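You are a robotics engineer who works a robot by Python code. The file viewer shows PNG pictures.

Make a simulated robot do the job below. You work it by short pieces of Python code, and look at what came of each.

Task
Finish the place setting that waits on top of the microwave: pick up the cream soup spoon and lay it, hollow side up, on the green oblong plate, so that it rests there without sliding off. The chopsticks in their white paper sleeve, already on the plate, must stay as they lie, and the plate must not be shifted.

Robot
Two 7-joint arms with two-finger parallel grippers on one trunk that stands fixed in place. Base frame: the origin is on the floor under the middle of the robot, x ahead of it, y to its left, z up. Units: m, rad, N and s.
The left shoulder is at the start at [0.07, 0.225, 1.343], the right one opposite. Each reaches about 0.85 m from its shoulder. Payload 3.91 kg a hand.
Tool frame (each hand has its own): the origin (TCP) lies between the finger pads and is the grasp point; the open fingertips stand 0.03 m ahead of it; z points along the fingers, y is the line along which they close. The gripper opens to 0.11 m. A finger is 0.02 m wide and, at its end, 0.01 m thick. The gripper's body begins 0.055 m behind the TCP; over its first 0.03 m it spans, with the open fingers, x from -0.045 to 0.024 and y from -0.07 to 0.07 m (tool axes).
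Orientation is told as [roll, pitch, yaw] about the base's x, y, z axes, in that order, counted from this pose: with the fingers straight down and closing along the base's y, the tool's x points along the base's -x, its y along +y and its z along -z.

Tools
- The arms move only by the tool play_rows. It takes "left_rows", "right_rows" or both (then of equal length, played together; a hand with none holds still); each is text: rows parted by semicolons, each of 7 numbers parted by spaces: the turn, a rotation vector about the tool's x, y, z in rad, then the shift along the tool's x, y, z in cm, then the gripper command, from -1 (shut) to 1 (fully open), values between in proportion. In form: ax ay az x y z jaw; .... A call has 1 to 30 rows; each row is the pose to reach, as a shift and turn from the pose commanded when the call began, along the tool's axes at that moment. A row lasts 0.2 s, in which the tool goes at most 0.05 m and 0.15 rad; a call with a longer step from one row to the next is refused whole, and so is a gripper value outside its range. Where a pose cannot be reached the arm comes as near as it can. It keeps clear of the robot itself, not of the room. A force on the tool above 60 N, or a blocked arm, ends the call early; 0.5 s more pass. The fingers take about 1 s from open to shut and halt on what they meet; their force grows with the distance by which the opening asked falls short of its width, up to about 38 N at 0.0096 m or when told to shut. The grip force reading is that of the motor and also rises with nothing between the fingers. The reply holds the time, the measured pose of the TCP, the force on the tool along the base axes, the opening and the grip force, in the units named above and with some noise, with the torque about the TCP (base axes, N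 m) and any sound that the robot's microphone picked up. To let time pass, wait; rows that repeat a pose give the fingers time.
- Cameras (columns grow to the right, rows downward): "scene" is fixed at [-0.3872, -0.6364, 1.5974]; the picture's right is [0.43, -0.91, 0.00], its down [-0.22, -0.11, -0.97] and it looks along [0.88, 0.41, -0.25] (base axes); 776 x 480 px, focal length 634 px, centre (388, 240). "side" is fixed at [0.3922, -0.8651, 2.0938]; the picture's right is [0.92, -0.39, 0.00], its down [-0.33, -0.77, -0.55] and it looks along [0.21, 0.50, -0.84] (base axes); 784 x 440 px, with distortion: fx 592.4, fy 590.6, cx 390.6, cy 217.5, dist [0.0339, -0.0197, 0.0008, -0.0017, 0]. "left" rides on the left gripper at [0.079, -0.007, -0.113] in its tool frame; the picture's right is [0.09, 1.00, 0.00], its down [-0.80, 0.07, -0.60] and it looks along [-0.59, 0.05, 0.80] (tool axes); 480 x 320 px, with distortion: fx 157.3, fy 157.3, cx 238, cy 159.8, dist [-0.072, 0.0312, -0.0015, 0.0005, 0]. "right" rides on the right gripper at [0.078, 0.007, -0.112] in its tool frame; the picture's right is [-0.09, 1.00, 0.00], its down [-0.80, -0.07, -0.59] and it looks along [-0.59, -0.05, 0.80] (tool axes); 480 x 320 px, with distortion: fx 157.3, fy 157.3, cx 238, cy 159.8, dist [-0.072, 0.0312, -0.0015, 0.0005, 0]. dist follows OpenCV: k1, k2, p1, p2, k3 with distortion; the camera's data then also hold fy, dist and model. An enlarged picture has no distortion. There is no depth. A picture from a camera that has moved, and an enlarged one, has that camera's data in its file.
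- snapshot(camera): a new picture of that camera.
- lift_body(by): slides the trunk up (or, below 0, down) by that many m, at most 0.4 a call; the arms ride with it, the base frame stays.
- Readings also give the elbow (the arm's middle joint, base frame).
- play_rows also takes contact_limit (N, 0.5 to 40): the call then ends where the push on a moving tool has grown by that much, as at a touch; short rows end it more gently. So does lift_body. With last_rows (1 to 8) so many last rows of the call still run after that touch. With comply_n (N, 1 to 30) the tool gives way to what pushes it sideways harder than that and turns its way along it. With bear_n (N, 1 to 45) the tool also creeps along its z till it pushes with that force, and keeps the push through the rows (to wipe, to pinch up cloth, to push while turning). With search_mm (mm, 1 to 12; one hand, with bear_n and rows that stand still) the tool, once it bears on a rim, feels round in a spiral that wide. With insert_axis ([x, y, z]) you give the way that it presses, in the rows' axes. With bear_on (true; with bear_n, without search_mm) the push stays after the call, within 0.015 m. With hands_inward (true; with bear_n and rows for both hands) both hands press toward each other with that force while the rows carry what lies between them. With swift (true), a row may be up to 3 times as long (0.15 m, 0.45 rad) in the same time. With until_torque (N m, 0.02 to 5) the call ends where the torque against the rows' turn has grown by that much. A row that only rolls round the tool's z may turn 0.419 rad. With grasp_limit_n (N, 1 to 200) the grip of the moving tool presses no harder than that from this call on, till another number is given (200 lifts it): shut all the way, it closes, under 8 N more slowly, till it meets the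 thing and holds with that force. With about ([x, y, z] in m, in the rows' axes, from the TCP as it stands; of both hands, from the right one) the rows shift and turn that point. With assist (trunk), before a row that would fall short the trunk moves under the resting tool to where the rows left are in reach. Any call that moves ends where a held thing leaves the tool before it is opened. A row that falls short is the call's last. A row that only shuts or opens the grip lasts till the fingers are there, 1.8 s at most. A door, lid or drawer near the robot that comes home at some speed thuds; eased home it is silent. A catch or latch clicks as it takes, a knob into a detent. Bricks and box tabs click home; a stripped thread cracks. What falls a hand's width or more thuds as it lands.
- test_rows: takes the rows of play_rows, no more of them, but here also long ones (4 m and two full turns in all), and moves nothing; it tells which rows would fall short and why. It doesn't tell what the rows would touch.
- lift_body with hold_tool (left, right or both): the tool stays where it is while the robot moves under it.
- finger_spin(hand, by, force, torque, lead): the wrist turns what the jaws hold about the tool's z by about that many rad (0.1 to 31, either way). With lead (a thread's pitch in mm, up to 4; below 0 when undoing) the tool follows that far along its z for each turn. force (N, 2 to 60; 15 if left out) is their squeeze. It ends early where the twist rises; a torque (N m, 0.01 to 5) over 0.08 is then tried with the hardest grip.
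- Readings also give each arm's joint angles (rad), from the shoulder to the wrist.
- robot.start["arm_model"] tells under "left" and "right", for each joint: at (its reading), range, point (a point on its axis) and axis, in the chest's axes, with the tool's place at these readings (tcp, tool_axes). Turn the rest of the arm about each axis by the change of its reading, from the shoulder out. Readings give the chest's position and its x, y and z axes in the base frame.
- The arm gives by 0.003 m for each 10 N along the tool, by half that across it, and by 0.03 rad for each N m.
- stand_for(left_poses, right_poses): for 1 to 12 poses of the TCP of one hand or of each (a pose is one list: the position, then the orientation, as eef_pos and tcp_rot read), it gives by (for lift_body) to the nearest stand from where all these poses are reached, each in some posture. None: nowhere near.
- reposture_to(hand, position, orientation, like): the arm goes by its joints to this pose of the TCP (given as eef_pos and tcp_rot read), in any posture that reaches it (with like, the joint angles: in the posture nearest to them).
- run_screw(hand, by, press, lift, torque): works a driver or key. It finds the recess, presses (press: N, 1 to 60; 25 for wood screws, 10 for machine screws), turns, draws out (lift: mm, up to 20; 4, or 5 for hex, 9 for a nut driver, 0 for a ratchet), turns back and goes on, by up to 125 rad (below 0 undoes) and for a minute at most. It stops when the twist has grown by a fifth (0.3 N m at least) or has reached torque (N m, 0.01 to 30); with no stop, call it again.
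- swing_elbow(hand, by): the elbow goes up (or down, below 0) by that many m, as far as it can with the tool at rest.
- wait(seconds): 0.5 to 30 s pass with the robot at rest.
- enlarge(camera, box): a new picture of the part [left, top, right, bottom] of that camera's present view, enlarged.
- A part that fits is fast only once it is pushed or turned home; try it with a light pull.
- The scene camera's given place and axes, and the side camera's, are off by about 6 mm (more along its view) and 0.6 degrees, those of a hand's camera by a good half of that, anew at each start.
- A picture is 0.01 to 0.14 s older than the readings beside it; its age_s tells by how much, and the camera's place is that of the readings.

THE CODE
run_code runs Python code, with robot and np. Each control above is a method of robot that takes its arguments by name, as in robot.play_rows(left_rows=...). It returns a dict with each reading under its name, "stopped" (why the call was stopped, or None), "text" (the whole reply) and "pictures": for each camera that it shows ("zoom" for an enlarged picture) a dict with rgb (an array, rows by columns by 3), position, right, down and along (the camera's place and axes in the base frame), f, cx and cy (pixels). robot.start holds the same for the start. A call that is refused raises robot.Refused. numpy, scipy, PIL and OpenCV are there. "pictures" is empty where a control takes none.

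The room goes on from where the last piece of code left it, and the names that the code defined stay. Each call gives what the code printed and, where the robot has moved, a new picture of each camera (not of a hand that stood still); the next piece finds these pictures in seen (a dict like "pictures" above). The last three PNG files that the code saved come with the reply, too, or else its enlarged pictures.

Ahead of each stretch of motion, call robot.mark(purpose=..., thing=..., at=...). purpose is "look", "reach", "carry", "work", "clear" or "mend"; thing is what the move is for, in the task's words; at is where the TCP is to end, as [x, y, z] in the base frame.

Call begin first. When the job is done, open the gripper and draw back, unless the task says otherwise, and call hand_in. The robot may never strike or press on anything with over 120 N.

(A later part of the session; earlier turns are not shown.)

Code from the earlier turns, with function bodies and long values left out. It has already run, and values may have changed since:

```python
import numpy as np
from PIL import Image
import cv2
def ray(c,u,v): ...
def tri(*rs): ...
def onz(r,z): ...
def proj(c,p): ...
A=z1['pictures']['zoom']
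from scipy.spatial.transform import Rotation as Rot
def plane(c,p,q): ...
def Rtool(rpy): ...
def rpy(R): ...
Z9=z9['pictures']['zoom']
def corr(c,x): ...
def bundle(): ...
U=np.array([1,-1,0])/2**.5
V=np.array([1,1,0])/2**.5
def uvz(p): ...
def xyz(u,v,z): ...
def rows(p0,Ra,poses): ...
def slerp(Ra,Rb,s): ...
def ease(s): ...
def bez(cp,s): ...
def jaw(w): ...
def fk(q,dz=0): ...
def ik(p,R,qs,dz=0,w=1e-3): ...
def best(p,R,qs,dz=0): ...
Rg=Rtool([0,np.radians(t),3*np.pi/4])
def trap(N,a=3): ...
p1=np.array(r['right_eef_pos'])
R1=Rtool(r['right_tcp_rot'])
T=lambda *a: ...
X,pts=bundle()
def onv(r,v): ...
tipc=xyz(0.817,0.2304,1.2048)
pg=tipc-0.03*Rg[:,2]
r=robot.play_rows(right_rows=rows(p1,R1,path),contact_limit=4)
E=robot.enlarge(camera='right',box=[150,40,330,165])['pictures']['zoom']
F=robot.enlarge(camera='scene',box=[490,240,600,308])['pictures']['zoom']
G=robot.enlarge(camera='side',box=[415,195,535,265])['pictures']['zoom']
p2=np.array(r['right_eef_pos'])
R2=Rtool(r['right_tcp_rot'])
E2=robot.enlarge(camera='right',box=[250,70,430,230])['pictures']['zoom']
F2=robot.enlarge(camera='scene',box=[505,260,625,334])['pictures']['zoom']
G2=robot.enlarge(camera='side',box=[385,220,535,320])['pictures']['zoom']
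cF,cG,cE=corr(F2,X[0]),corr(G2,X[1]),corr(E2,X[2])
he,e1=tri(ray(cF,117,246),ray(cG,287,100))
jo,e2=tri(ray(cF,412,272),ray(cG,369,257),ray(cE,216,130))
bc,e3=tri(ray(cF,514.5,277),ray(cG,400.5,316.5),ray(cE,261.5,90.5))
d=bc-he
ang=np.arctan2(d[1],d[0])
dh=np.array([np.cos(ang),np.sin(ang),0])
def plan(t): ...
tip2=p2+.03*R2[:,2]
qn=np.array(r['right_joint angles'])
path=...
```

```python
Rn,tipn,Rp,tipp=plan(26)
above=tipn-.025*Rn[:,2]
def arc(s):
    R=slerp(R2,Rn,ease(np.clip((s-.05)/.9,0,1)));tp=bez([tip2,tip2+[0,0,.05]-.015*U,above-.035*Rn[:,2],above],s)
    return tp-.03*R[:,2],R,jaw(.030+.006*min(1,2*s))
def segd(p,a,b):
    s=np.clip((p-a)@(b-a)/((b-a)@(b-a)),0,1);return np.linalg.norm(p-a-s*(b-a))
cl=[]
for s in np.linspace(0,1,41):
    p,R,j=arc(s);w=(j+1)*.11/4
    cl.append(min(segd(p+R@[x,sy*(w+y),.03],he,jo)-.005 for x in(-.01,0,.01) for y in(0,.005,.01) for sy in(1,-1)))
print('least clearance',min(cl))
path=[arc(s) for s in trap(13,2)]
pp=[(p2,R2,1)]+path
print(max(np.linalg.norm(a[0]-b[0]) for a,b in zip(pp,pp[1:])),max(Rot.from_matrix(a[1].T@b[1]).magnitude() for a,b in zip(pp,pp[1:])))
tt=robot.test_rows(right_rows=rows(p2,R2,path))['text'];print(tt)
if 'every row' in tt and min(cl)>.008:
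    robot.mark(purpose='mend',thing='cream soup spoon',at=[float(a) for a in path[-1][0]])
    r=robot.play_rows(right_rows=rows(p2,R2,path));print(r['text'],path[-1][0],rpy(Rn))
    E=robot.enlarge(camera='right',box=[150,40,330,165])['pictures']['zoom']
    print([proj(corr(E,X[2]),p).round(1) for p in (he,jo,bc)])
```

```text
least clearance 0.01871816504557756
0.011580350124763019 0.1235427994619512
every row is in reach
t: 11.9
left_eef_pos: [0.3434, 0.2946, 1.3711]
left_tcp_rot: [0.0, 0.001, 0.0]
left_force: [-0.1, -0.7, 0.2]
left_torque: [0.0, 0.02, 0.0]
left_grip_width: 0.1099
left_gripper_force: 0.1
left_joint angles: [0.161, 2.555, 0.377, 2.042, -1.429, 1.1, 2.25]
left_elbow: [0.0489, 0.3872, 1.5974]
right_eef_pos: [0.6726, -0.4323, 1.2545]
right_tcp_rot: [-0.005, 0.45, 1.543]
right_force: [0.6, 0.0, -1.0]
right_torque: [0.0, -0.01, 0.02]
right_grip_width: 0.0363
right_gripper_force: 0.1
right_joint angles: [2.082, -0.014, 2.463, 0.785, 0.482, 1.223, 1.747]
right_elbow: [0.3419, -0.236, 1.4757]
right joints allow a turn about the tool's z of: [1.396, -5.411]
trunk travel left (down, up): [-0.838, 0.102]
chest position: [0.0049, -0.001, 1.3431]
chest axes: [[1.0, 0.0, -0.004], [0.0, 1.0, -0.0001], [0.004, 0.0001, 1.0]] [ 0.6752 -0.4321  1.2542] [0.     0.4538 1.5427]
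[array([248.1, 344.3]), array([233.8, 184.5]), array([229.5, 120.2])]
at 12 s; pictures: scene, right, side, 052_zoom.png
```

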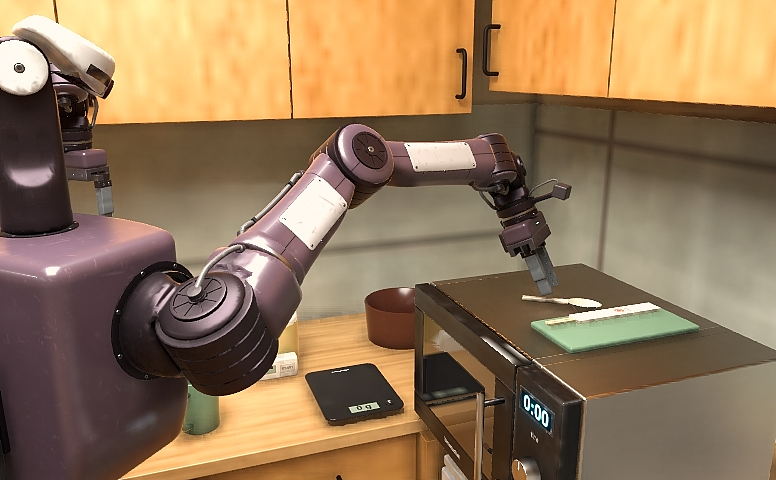

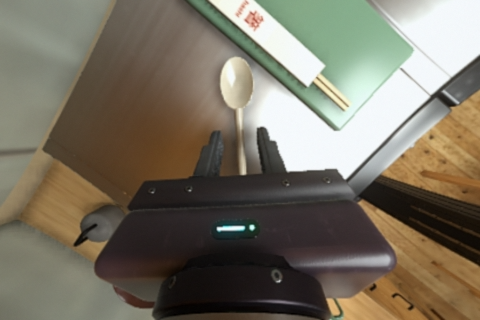

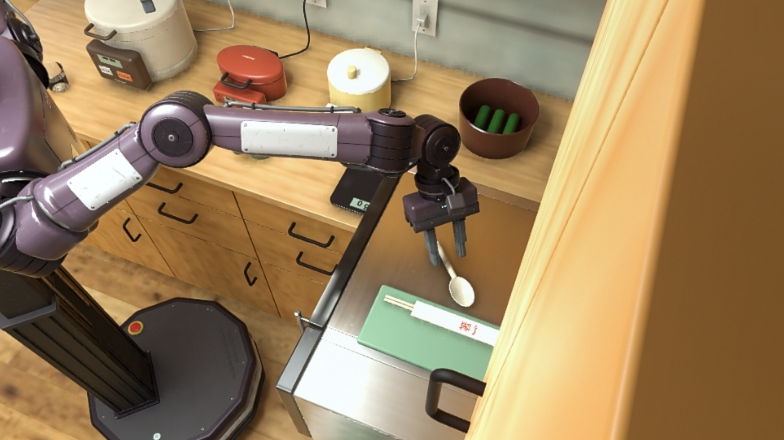

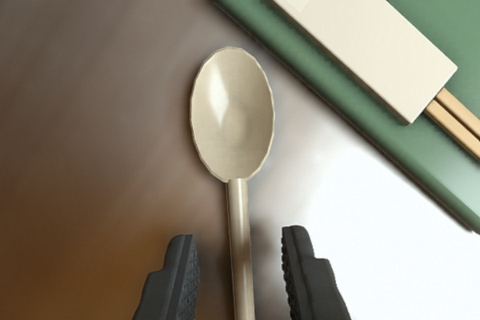

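```python
p3=np.array(r['right_eef_pos']);R3=Rtool(r['right_tcp_rot'])
cE=corr(E,X[2])
jn=onz(ray(cE,237.5,181),1.2104);hn=onz(ray(cE,244.5,318),1.206)
print(jn,hn,jo)
tipn=jn-0.020*dh;tipn[2]=1.2048
pg=tipn-.03*R3[:,2];print(R3.T@(pg-p3))
path=[(p3+(pg-p3)*s,R3,jaw(.036-.006*s)) for s in trap(6,1)]
robot.mark(purpose='reach',thing='cream soup spoon',at=[float(a) for a in pg])
r=robot.play_rows(right_rows=rows(p3,R3,path),contact_limit=4);print(r['text'],pg)
E=robot.enlarge(camera='right',box=[150,40,330,165])['pictures']['zoom']
F=robot.enlarge(camera='scene',box=[505,260,625,334])['pictures']['zoom']
```

```text
[ 0.672  -0.4775  1.2104] [ 0.6759 -0.4118  1.206 ] [ 0.6739 -0.4762  1.2094]
[ 0.001  -0.0004  0.0257]
t: 13.8
left_eef_pos: [0.3433, 0.2946, 1.3712]
left_tcp_rot: [0.0, 0.001, 0.0]
left_force: [0.1, 0.4, -0.4]
left_torque: [-0.01, -0.01, 0.02]
left_grip_width: 0.1099
left_gripper_force: 0.0
left_joint angles: [0.161, 2.555, 0.377, 2.042, -1.429, 1.1, 2.25]
left_elbow: [0.0489, 0.3872, 1.5974]
right_eef_pos: [0.6735, -0.4458, 1.2325]
right_tcp_rot: [0.001, 0.449, 1.544]
right_force: [-0.8, 0.6, -0.3]
right_torque: [0.01, 0.0, 0.01]
right_grip_width: 0.0301
right_gripper_force: 0.0
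right_joint angles: [2.042, 0.007, 2.454, 0.777, 0.469, 1.189, 1.735]
right_elbow: [0.3457, -0.2433, 1.4638]
right joints allow a turn about the tool's z of: [1.396, -5.411]
trunk travel left (down, up): [-0.838, 0.102]
chest position: [0.0049, -0.0011, 1.3431]
chest axes: [[1.0, 0.0, -0.0039], [0.0, 1.0, -0.0001], [0.0039, 0.0001, 1.0]] [ 0.6728 -0.4444  1.2318]
at 14 s; pictures: scene, right, side, 055_zoom.png, 056_zoom.png
```

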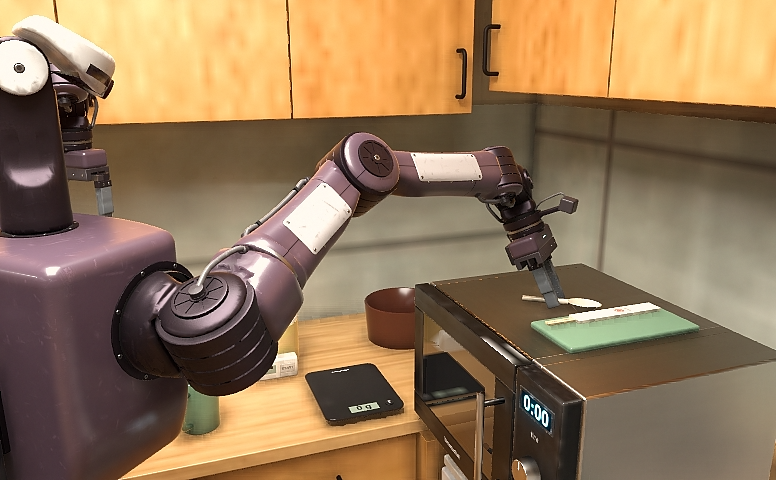

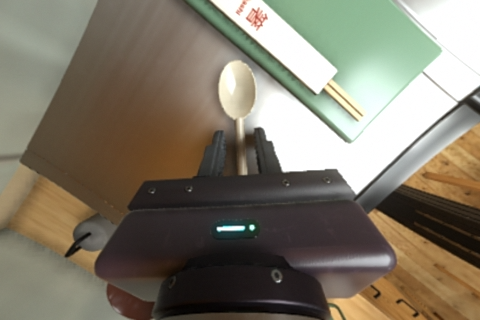

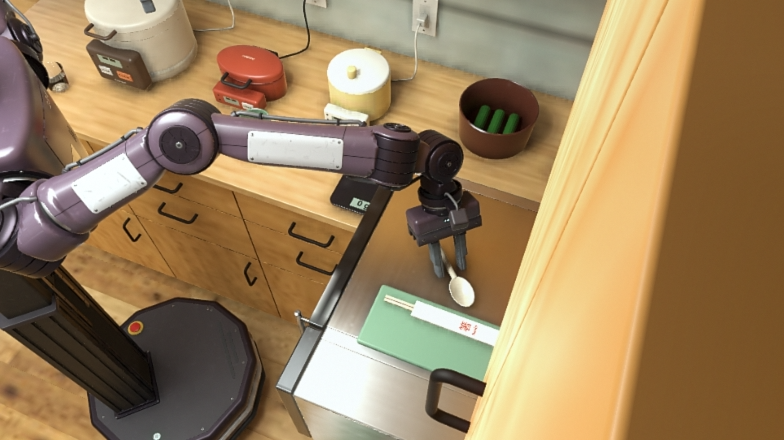

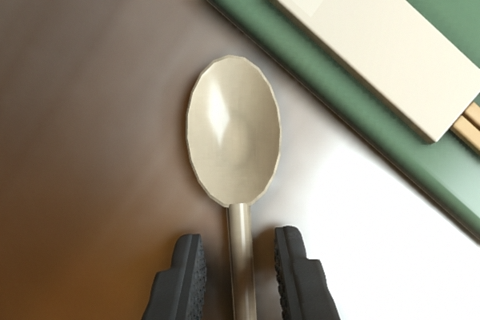

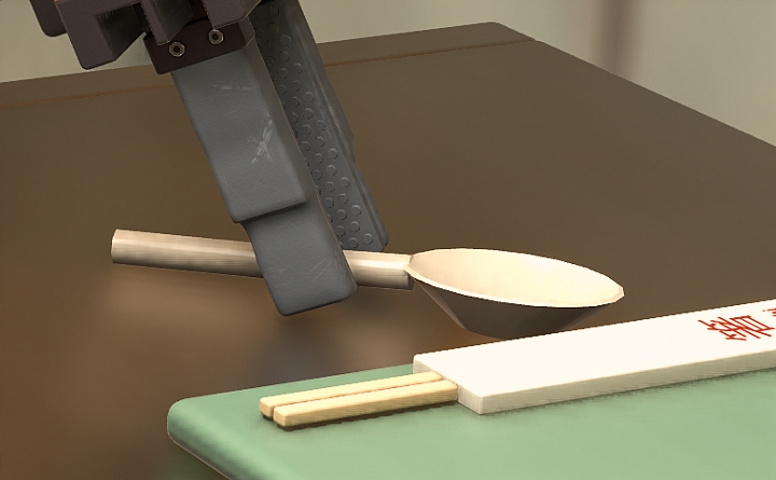

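```python
p4=np.array(r['right_eef_pos']);R4=Rtool(r['right_tcp_rot'])
pg=p4-[0,0,.0012]
robot.mark(purpose='reach',thing='cream soup spoon',at=[float(a) for a in pg])
r=robot.play_rows(right_rows=rows(p4,R4,[(pg,R4,-1)]*4),grasp_limit_n=15);print(r['text'])
E=robot.enlarge(camera='right',box=[150,40,330,165])['pictures']['zoom']
F=robot.enlarge(camera='scene',box=[505,260,625,334])['pictures']['zoom']
```

```text
t: 15.1
left_eef_pos: [0.3434, 0.2948, 1.371]
left_tcp_rot: [0.0, 0.001, 0.0]
left_force: [-0.9, -0.2, 0.7]
left_mean force: [-0.24, -0.11, 0.07]
left_torque: [0.0, 0.0, 0.03]
left_grip_width: 0.1099
left_gripper_force: 0.0
left_joint angles: [0.159, 2.555, 0.377, 2.042, -1.429, 1.098, 2.25]
left_elbow: [0.0489, 0.3872, 1.5974]
right_eef_pos: [0.6734, -0.4453, 1.2319]
right_tcp_rot: [-0.004, 0.445, 1.538]
right_force: [-0.1, -1.4, -0.1]
right_mean force: [0.43, 0.1, 1.36]
right_torque: [-0.04, 0.01, -0.04]
right_grip_width: 0.0096
right_gripper_force: 1.2
right_joint angles: [2.046, 0.003, 2.454, 0.789, 0.469, 1.178, 1.738]
right_elbow: [0.3448, -0.2397, 1.4671]
right joints allow a turn about the tool's z of: [1.396, -5.411]
trunk travel left (down, up): [-0.838, 0.102]
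chest position: [0.0048, -0.0008, 1.3431]
chest axes: [[1.0, 0.0, -0.0038], [0.0, 1.0, -0.0003], [0.0038, 0.0003, 1.0]]
at 15 s; pictures: scene, right, side, 059_zoom.png, 060_zoom.png
```

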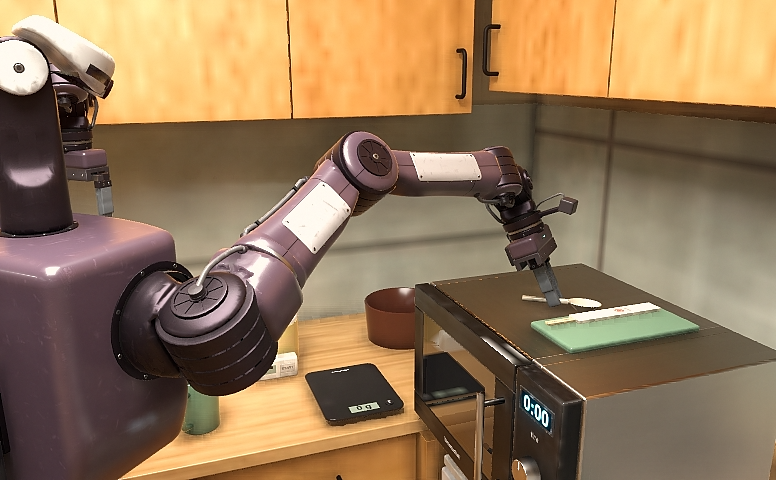

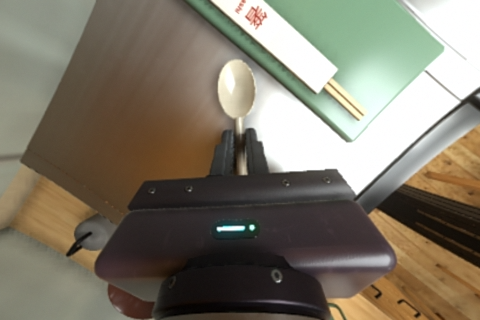

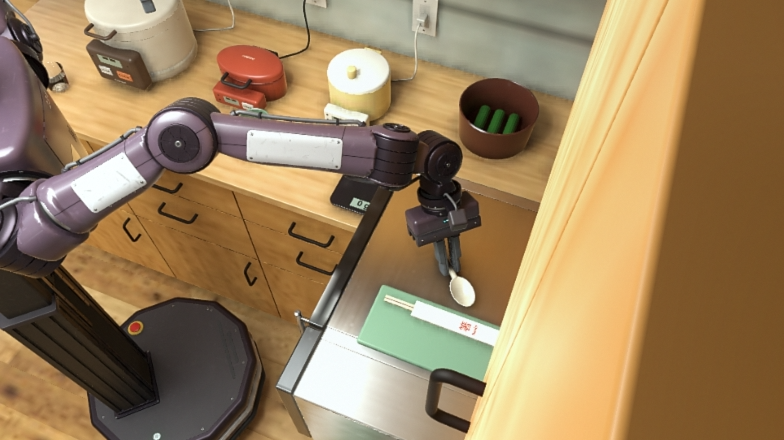

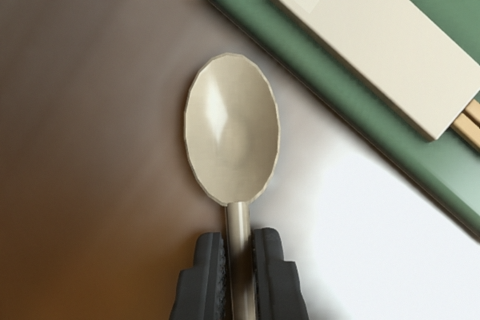

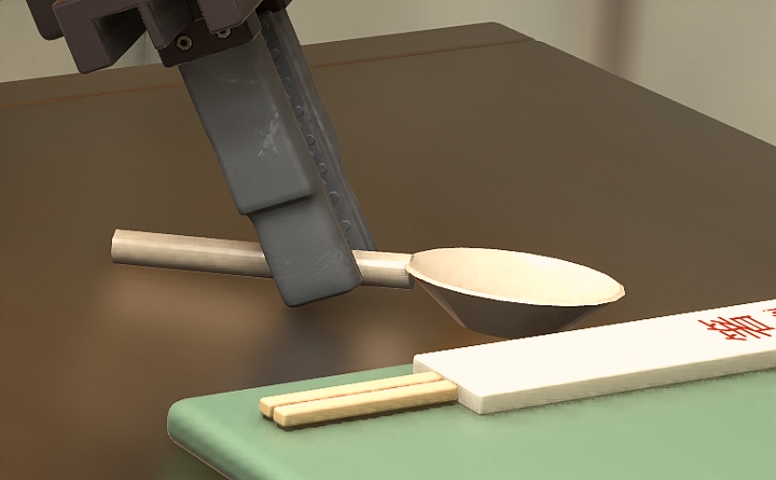

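```python
s=robot.snapshot(camera='right');print(s['text'])
if 'right_gripper_force' not in s:
    r=robot.wait(seconds=0.5);print(r['text'])
```

```text
taken
t: 15.6
left_eef_pos: [0.3429, 0.2946, 1.3712]
left_tcp_rot: [0.0, 0.001, 0.0]
left_force: [0.6, -0.3, 0.2]
left_mean force: [-0.19, -0.62, -0.12]
left_torque: [-0.01, 0.0, -0.01]
left_grip_width: 0.1099
left_gripper_force: 0.0
left_joint angles: [0.159, 2.555, 0.377, 2.042, -1.429, 1.098, 2.25]
left_elbow: [0.0489, 0.3872, 1.5974]
right_eef_pos: [0.6735, -0.4449, 1.2319]
right_tcp_rot: [-0.001, 0.448, 1.539]
right_force: [-1.1, 0.1, 2.2]
right_mean force: [-1.05, -0.53, 1.6]
right_torque: [-0.02, 0.02, 0.0]
right_grip_width: 0.0087
right_gripper_force: 20.5
right_joint angles: [2.042, 0.003, 2.456, 0.78, 0.468, 1.185, 1.738]
right_elbow: [0.3441, -0.2386, 1.466]
trunk travel left (down, up): [-0.838, 0.102]
chest position: [0.0043, -0.001, 1.3431]
chest axes: [[1.0, -0.0001, -0.0035], [0.0001, 1.0, -0.0002], [0.0035, 0.0002, 1.0]]
at 16 s; pictures: scene, side
```

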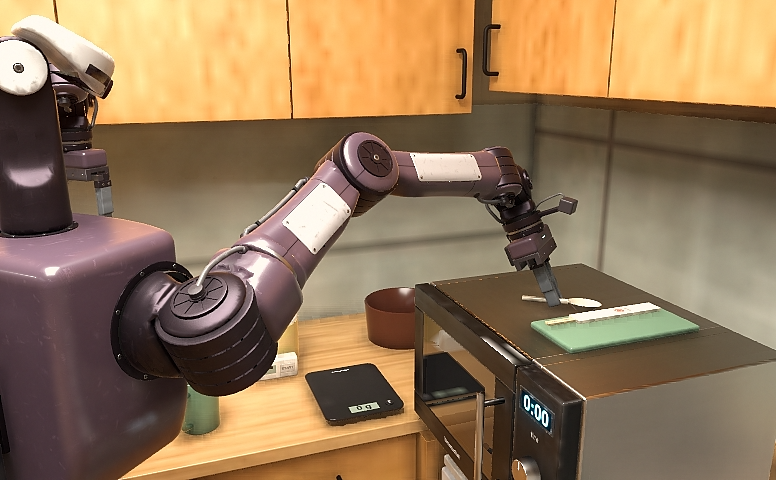

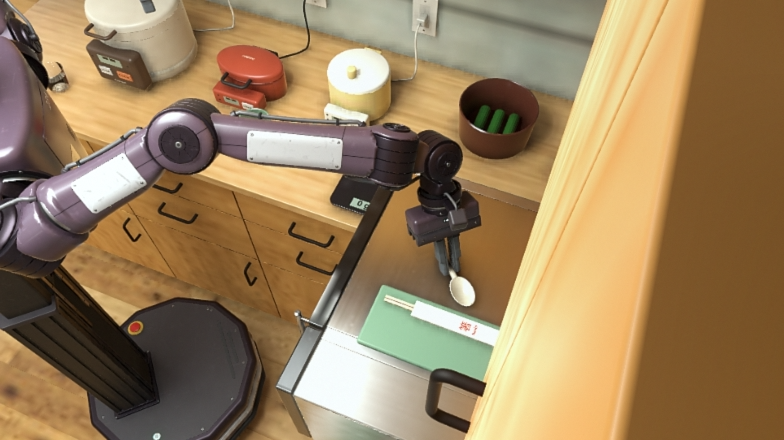

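```python
p5=np.array([0.67345,-0.4451,1.2317]);R5=Rtool([-.002,.447,1.540])
tip5=p5+.03*R5[:,2]
print('plate far corner',uvz(onz(ray(corr(A,X[0]),704,280),1.2084)))
Rp=Rot.from_euler('z',-np.pi/4-ang).as_matrix()@R5
tipp=xyz(0.814,0.013,tip5[2]+.011)
hov=tipp+[0,0,.015]
def carry(s):
    R=slerp(R5,Rp,ease(np.clip((s-.08)/.8,0,1)))
    tp=bez([tip5,tip5+[0,0,.075],hov+[0,0,.05],hov],s);return tp-.03*R[:,2],R,-1
sp=[R5.T@(p-p5) for p in (he-[0,0,.005],bc-[0,0,.014],bc+.028*dh)]
for s in np.linspace(0,1,11):
    p,R,_=carry(s);print([uvz(p+R@a).round(3) for a in sp])
path=[carry(s) for s in trap(16,3)]
tt=robot.test_rows(right_rows=rows(p5,R5,path))['text'];print(tt)
if 'every row' in tt:
    robot.mark(purpose='carry',thing='cream soup spoon',at=[float(a) for a in path[-1][0]])
    r=robot.play_rows(right_rows=rows(p5,R5,path));print(r['text'],path[-1][0],rpy(Rp))
    E=robot.enlarge(camera='right',box=[150,40,330,165])['pictures']['zoom']
    F=robot.enlarge(camera='scene',box=[525,260,705,371])['pictures']['zoom']
    G=robot.enlarge(camera='side',box=[345,275,505,385])['pictures']['zoom']
```

```text
plate far corner [ 0.9374 -0.0238  1.2084]
[array([0.759, 0.197, 1.2  ]), array([0.832, 0.12 , 1.198]), array([0.851, 0.099, 1.212])]
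[array([0.759, 0.193, 1.22 ]), array([0.832, 0.116, 1.218]), array([0.851, 0.096, 1.232])]
[array([0.758, 0.18 , 1.236]), array([0.835, 0.107, 1.234]), array([0.855, 0.087, 1.248])]
[array([0.756, 0.16 , 1.248]), array([0.839, 0.095, 1.246]), array([0.861, 0.078, 1.26 ])]
[array([0.753, 0.134, 1.256]), array([0.844, 0.081, 1.254]), array([0.869, 0.067, 1.268])]
[array([0.751, 0.106, 1.26 ]), array([0.849, 0.067, 1.258]), array([0.875, 0.056, 1.272])]
[array([0.75 , 0.077, 1.26 ]), array([0.853, 0.052, 1.258]), array([0.881, 0.046, 1.272])]
[array([0.751, 0.05 , 1.256]), array([0.856, 0.039, 1.255]), array([0.884, 0.036, 1.269])]
[array([0.752, 0.03 , 1.25 ]), array([0.858, 0.027, 1.248]), array([0.886, 0.027, 1.262])]
[array([0.753, 0.018, 1.239]), array([0.859, 0.018, 1.238]), array([0.887, 0.018, 1.252])]
[array([0.753, 0.014, 1.226]), array([0.859, 0.014, 1.224]), array([0.887, 0.014, 1.238])]
every row is in reach
t: 19.3
left_eef_pos: [0.3436, 0.294, 1.3715]
left_tcp_rot: [0.0, 0.001, 0.0]
left_force: [0.5, -0.1, -0.7]
left_torque: [0.01, 0.0, -0.05]
left_grip_width: 0.1099
left_gripper_force: 0.1
left_joint angles: [0.157, 2.555, 0.377, 2.04, -1.429, 1.098, 2.25]
left_elbow: [0.0489, 0.3872, 1.5974]
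right_eef_pos: [0.5761, -0.5571, 1.257]
right_tcp_rot: [0.001, 0.445, 2.352]
right_force: [-0.2, -0.3, 0.5]
right_torque: [0.0, 0.01, 0.02]
right_grip_width: 0.0087
right_gripper_force: 20.2
right_joint angles: [2.218, -0.012, 2.021, 1.318, 0.876, 0.478, 0.853]
right_elbow: [0.3147, -0.2375, 1.5194]
right joints allow a turn about the tool's z of: [2.618, -4.189]
trunk travel left (down, up): [-0.838, 0.102]
chest position: [0.0055, 0.0003, 1.3429]
chest axes: [[1.0, 0.0, -0.0034], [0.0, 1.0, 0.0003], [0.0034, -0.0003, 1.0]] [ 0.5756 -0.5572  1.2577] [-0.002   0.447   2.3535]
at 19 s; pictures: scene, right, side, 067_zoom.png, 068_zoom.png, 069_zoom.png
```

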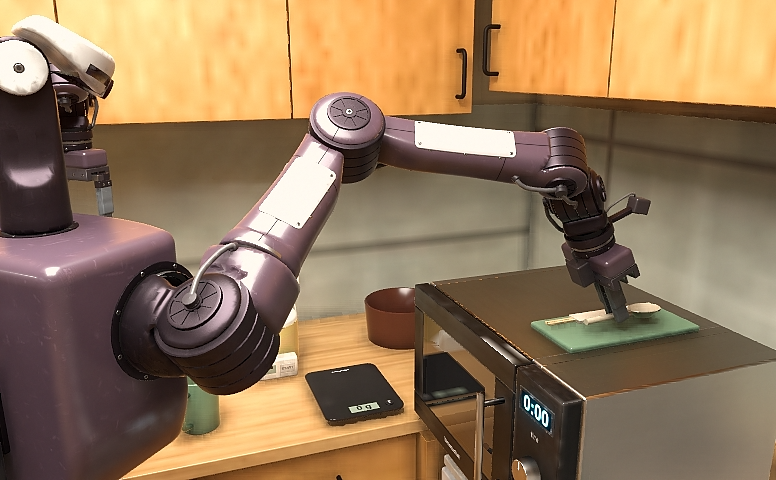

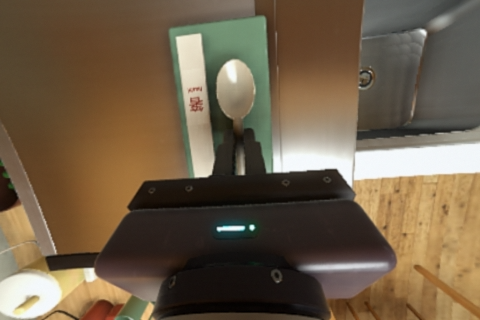

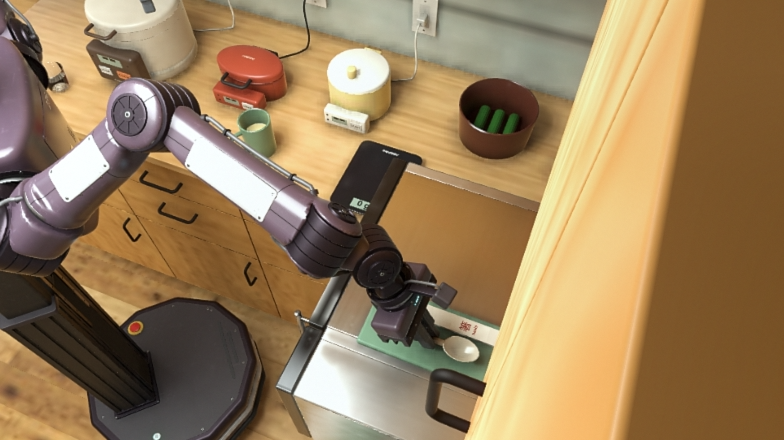

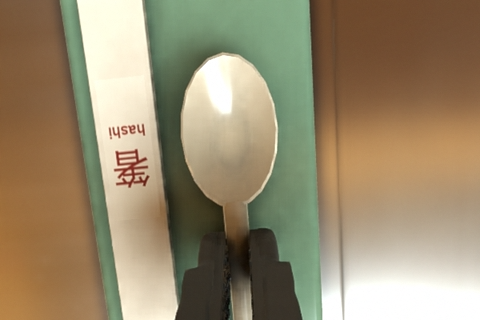

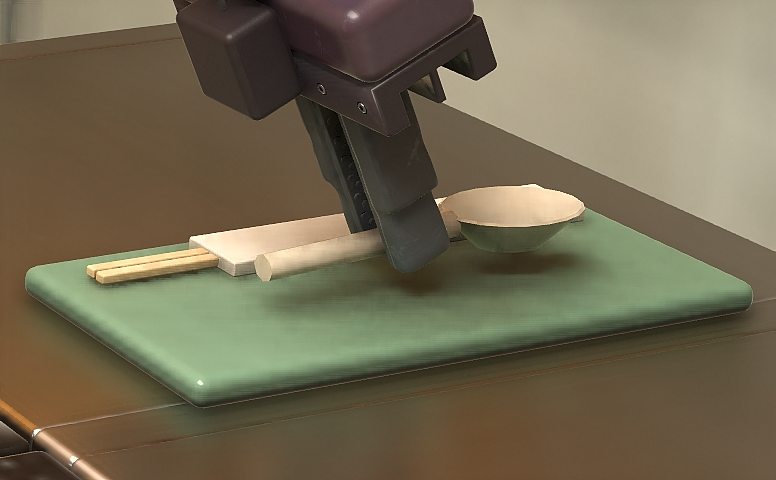

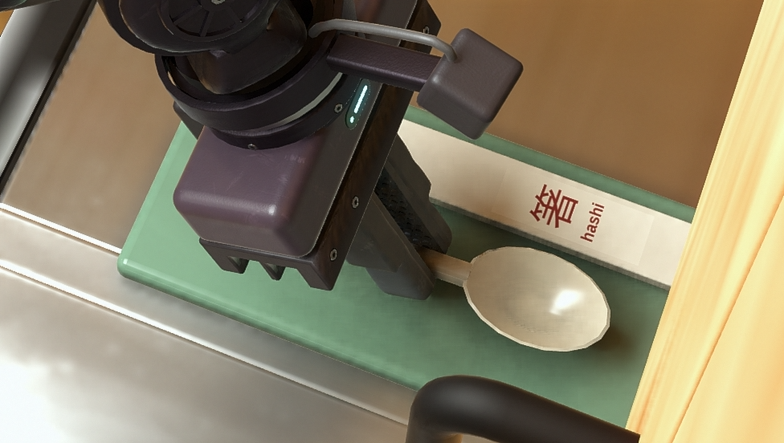

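```python
p6=np.array(r['right_eef_pos']);R6=Rtool(r['right_tcp_rot'])
cE=corr(E,X[2])
a=uvz(onz(ray(cE,158,130),1.216));b=uvz(onz(ray(cE,315,130),1.205));c=uvz(onz(ray(cE,229,130),1.238));print(a,b,c)
dv=float(np.clip((a[1]+b[1])/2+.001-c[1],-.003,.003));print(dv)
dz=[.002,.0055,.0085,.0105,.0118,.0128,.0136,.0144,.0152,.016]
path=[(p6-[0,0,d]+V*dv*min(1,d/.008),R6,-1) for d in dz]
robot.mark(purpose='carry',thing='cream soup spoon',at=[float(a) for a in p6-[0,0,.014]+V*dv])
r=robot.play_rows(right_rows=rows(p6,R6,path),contact_limit=2.5);print(r['text'])
E=robot.enlarge(camera='right',box=[150,40,330,165])['pictures']['zoom']
F=robot.enlarge(camera='scene',box=[565,285,685,359])['pictures']['zoom']
```

```text
[0.8711 0.0471 1.216 ] [ 0.8666 -0.0237  1.205 ] [0.8628 0.0147 1.238 ]
-0.001954929479847687
t: 21.9
left_eef_pos: [0.3438, 0.2941, 1.3714]
left_tcp_rot: [0.0, 0.001, 0.0]
left_force: [0.1, -0.9, 0.2]
left_torque: [0.01, -0.01, 0.01]
left_grip_width: 0.1099
left_gripper_force: 0.0
left_joint angles: [0.157, 2.557, 0.377, 2.04, -1.429, 1.098, 2.25]
left_elbow: [0.0473, 0.387, 1.5979]
right_eef_pos: [0.575, -0.5578, 1.2439]
right_tcp_rot: [0.001, 0.447, 2.351]
right_force: [-0.4, -1.1, -0.1]
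right_torque: [0.01, -0.04, 0.03]
right_grip_width: 0.0087
right_gripper_force: 20.6
right_joint angles: [2.197, -0.019, 2.021, 1.34, 0.864, 0.443, 0.845]
right_elbow: [0.317, -0.2364, 1.5126]
right joints allow a turn about the tool's z of: [2.618, -4.189]
trunk travel left (down, up): [-0.839, 0.101]
chest position: [0.0056, 0.0003, 1.3429]
chest axes: [[1.0, 0.0, -0.0035], [0.0, 1.0, 0.0003], [0.0035, -0.0003, 1.0]]
stopped in row 10 (right hand): the force on the tool changed by as much as was asked; the commanded pose now lies on the row's line, as far along as the tool got
at 22 s; pictures: scene, right, side, 072_zoom.png, 073_zoom.png
```

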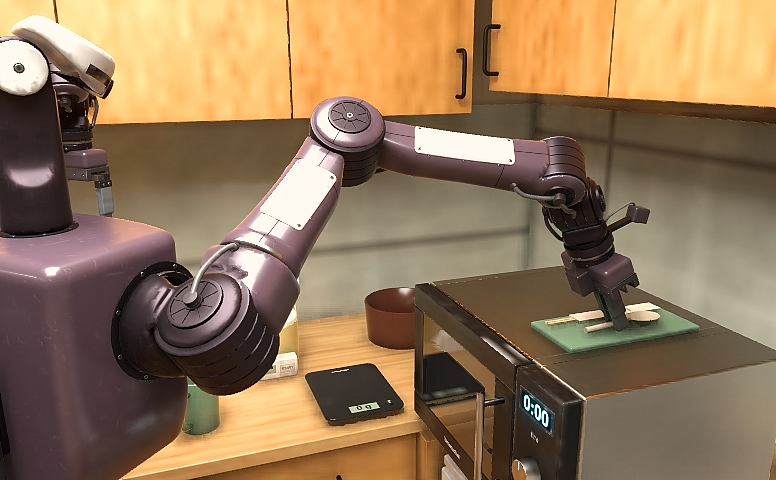

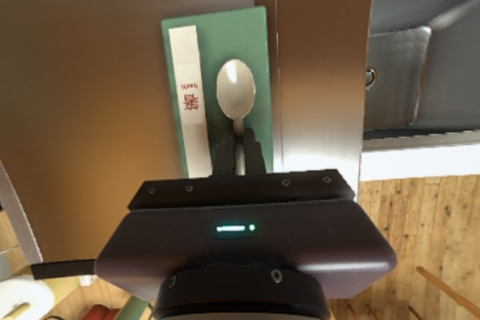

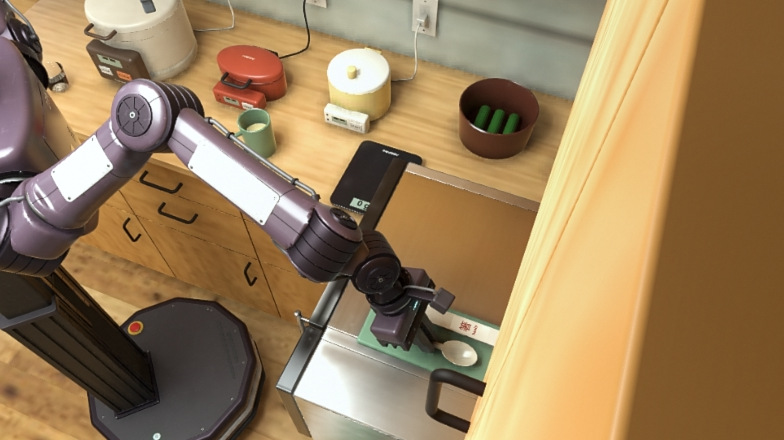

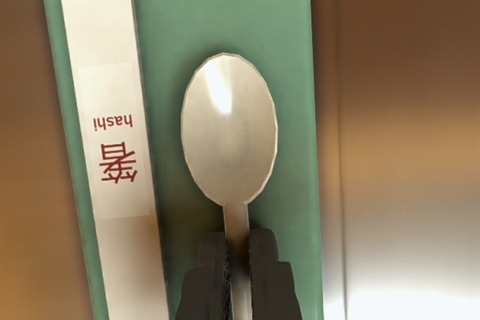

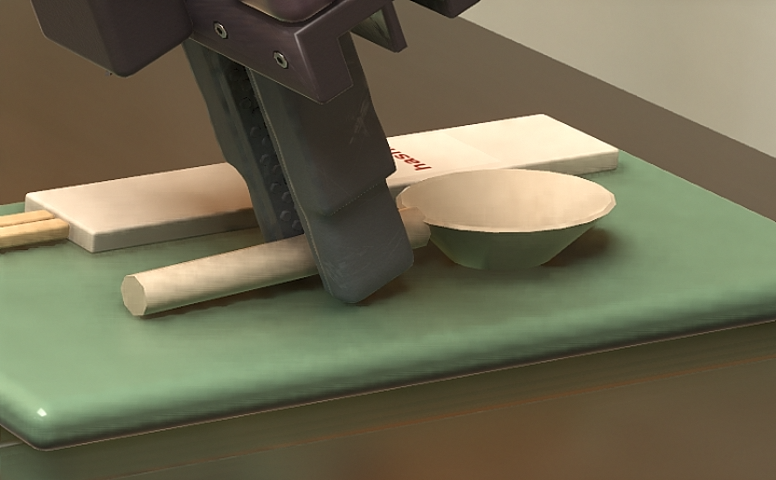

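```python
p7=np.array(r['right_eef_pos']);R7=Rtool(r['right_tcp_rot'])
end=p7-.075*U+[0,0,.13]
back=[(bez([p7,p7-.03*R7[:,2]+[0,0,.04],end],s),R7,jaw(.026+(.11-.026)*float(np.clip((s-.3)/.6,0,1)))) for s in trap(11,3)]
tt=robot.test_rows(right_rows=rows(p7,R7,back))['text'];print(tt)
if 'every row' in tt:
    robot.mark(purpose='clear',thing='cream soup spoon',at=[float(a) for a in end])
    r=robot.play_rows(right_rows=rows(p7,R7,[(p7,R7,jaw(.016)),(p7,R7,jaw(.026))]))
    print(r['right_grip_width'],r['right_gripper_force'],r['stopped'])
    if r['right_grip_width']>.02:
        r=robot.play_rows(right_rows=rows(p7,R7,back))
    print(r['text'])
    E=robot.enlarge(camera='right',box=[150,0,330,140])['pictures']['zoom']
    F=robot.enlarge(camera='scene',box=[490,250,720,380])['pictures']['zoom']
    G=robot.enlarge(camera='side',box=[345,275,505,385])['pictures']['zoom']
```

```text
every row is in reach
0.0257 0.1 None
t: 26.0
left_eef_pos: [0.3437, 0.294, 1.3715]
left_tcp_rot: [0.0, 0.001, 0.0]
left_force: [0.1, 0.1, 0.3]
left_torque: [0.01, 0.01, 0.0]
left_grip_width: 0.1099
left_gripper_force: 0.0
left_joint angles: [0.155, 2.557, 0.377, 2.039, -1.428, 1.098, 2.25]
left_elbow: [0.0473, 0.387, 1.5979]
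right_eef_pos: [0.5223, -0.5067, 1.3721]
right_tcp_rot: [0.002, 0.451, 2.361]
right_force: [0.2, -0.6, -0.2]
right_torque: [0.02, 0.0, 0.0]
right_grip_width: 0.11
right_gripper_force: 0.1
right_joint angles: [2.456, -0.201, 1.908, 1.478, 1.045, 0.63, 0.864]
right_elbow: [0.2625, -0.182, 1.5699]
right joints allow a turn about the tool's z of: [2.618, -4.014]
trunk travel left (down, up): [-0.839, 0.101]
chest position: [0.0051, 0.0008, 1.3429]
chest axes: [[1.0, 0.0, -0.0031], [0.0, 1.0, -0.0001], [0.0031, 0.0001, 1.0]]
at 26 s; pictures: scene, right, side, 078_zoom.png, 079_zoom.png, 080_zoom.png
```

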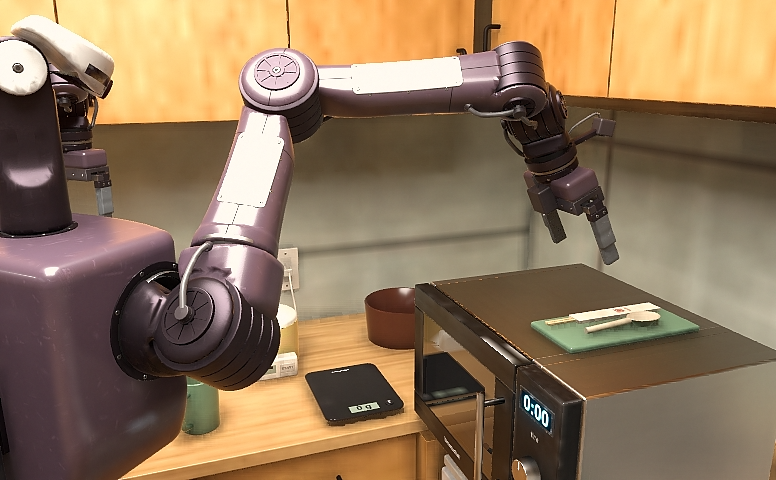

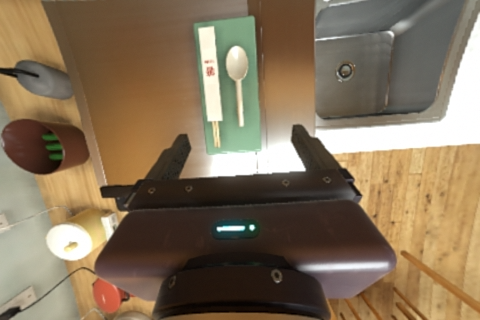

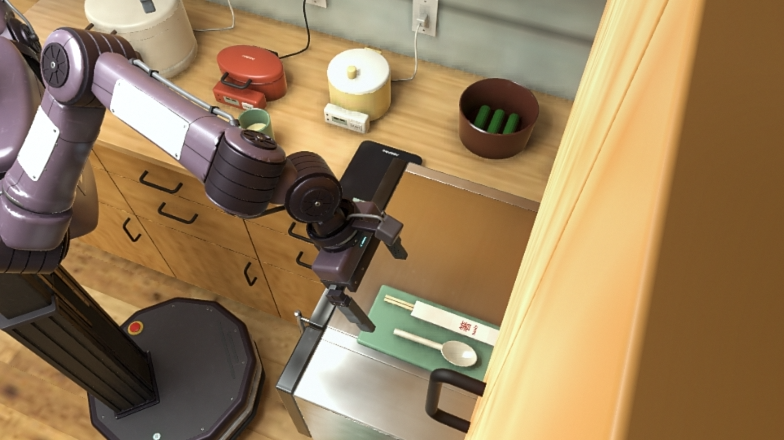

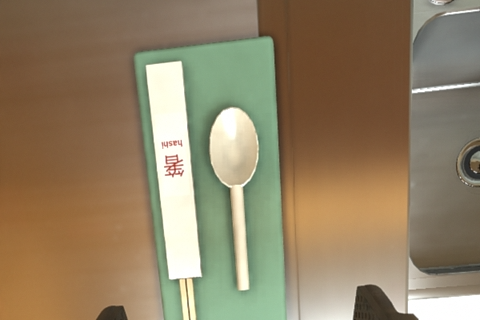

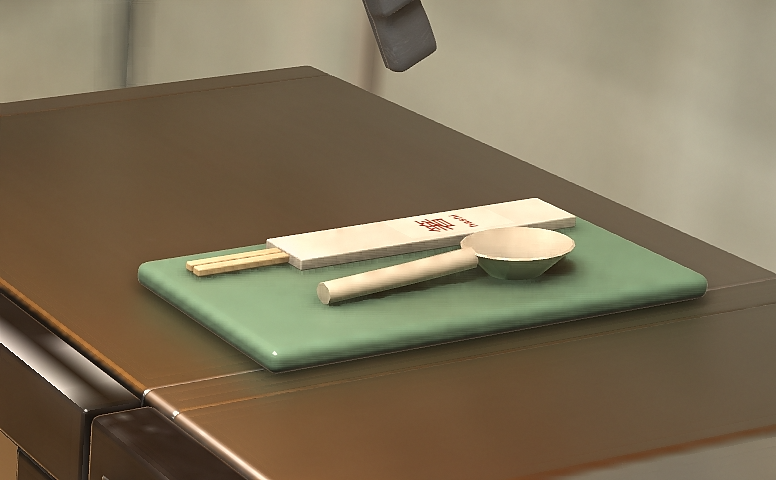

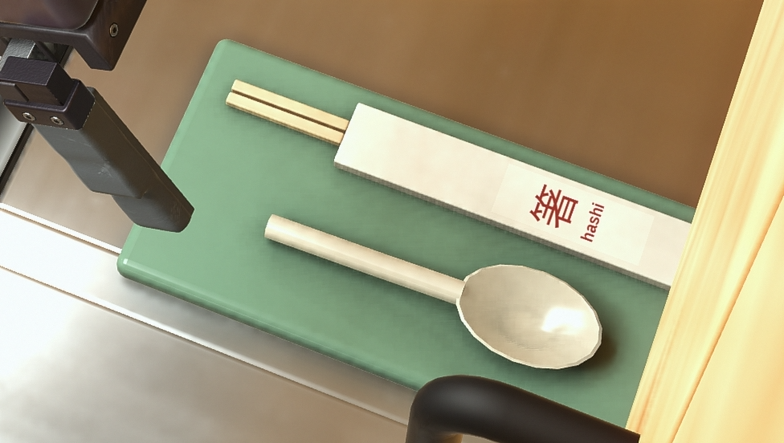

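```python
import time;time.sleep(2.2)
G4=robot.enlarge(camera='side',box=[345,275,505,385])['pictures']['zoom']
def shift(a,b,box):
    l,t,r_,bt=box;g=lambda c:cv2.cvtColor(c['rgb'],cv2.COLOR_RGB2GRAY)
    m=cv2.matchTemplate(g(b),g(a)[t:bt,l:r_],cv2.TM_CCOEFF_NORMED);_,v,_,loc=cv2.minMaxLoc(m);return loc[0]-l,loc[1]-t,round(v,3)
print('spoon',shift(G,G4,(255,205,610,372)),'sticks',shift(Z9,G4,(220,70,380,175)),'plate',shift(Z9,G4,(205,25,270,75)),shift(Z9,G4,(105,245,170,295)))
```

```text
spoon (0, 0, 1.0) sticks (0, 0, 0.994) plate (0, 0, 0.998) (0, 0, 0.958)
at 26 s; pictures: 082_zoom.png
```

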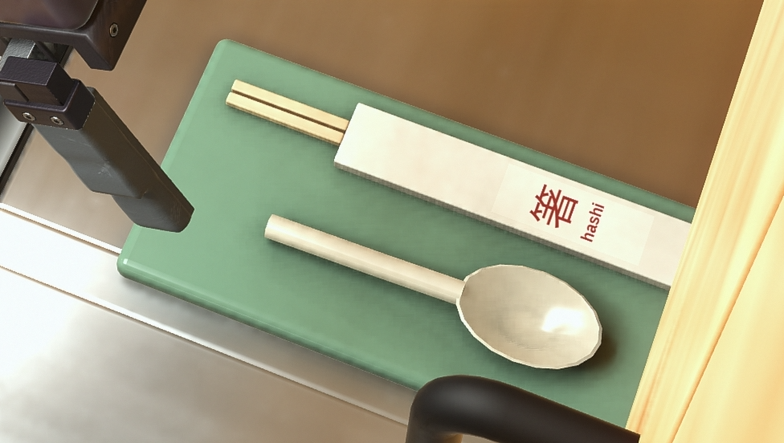

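Request:
hand_in()

```text
Handed in.
```

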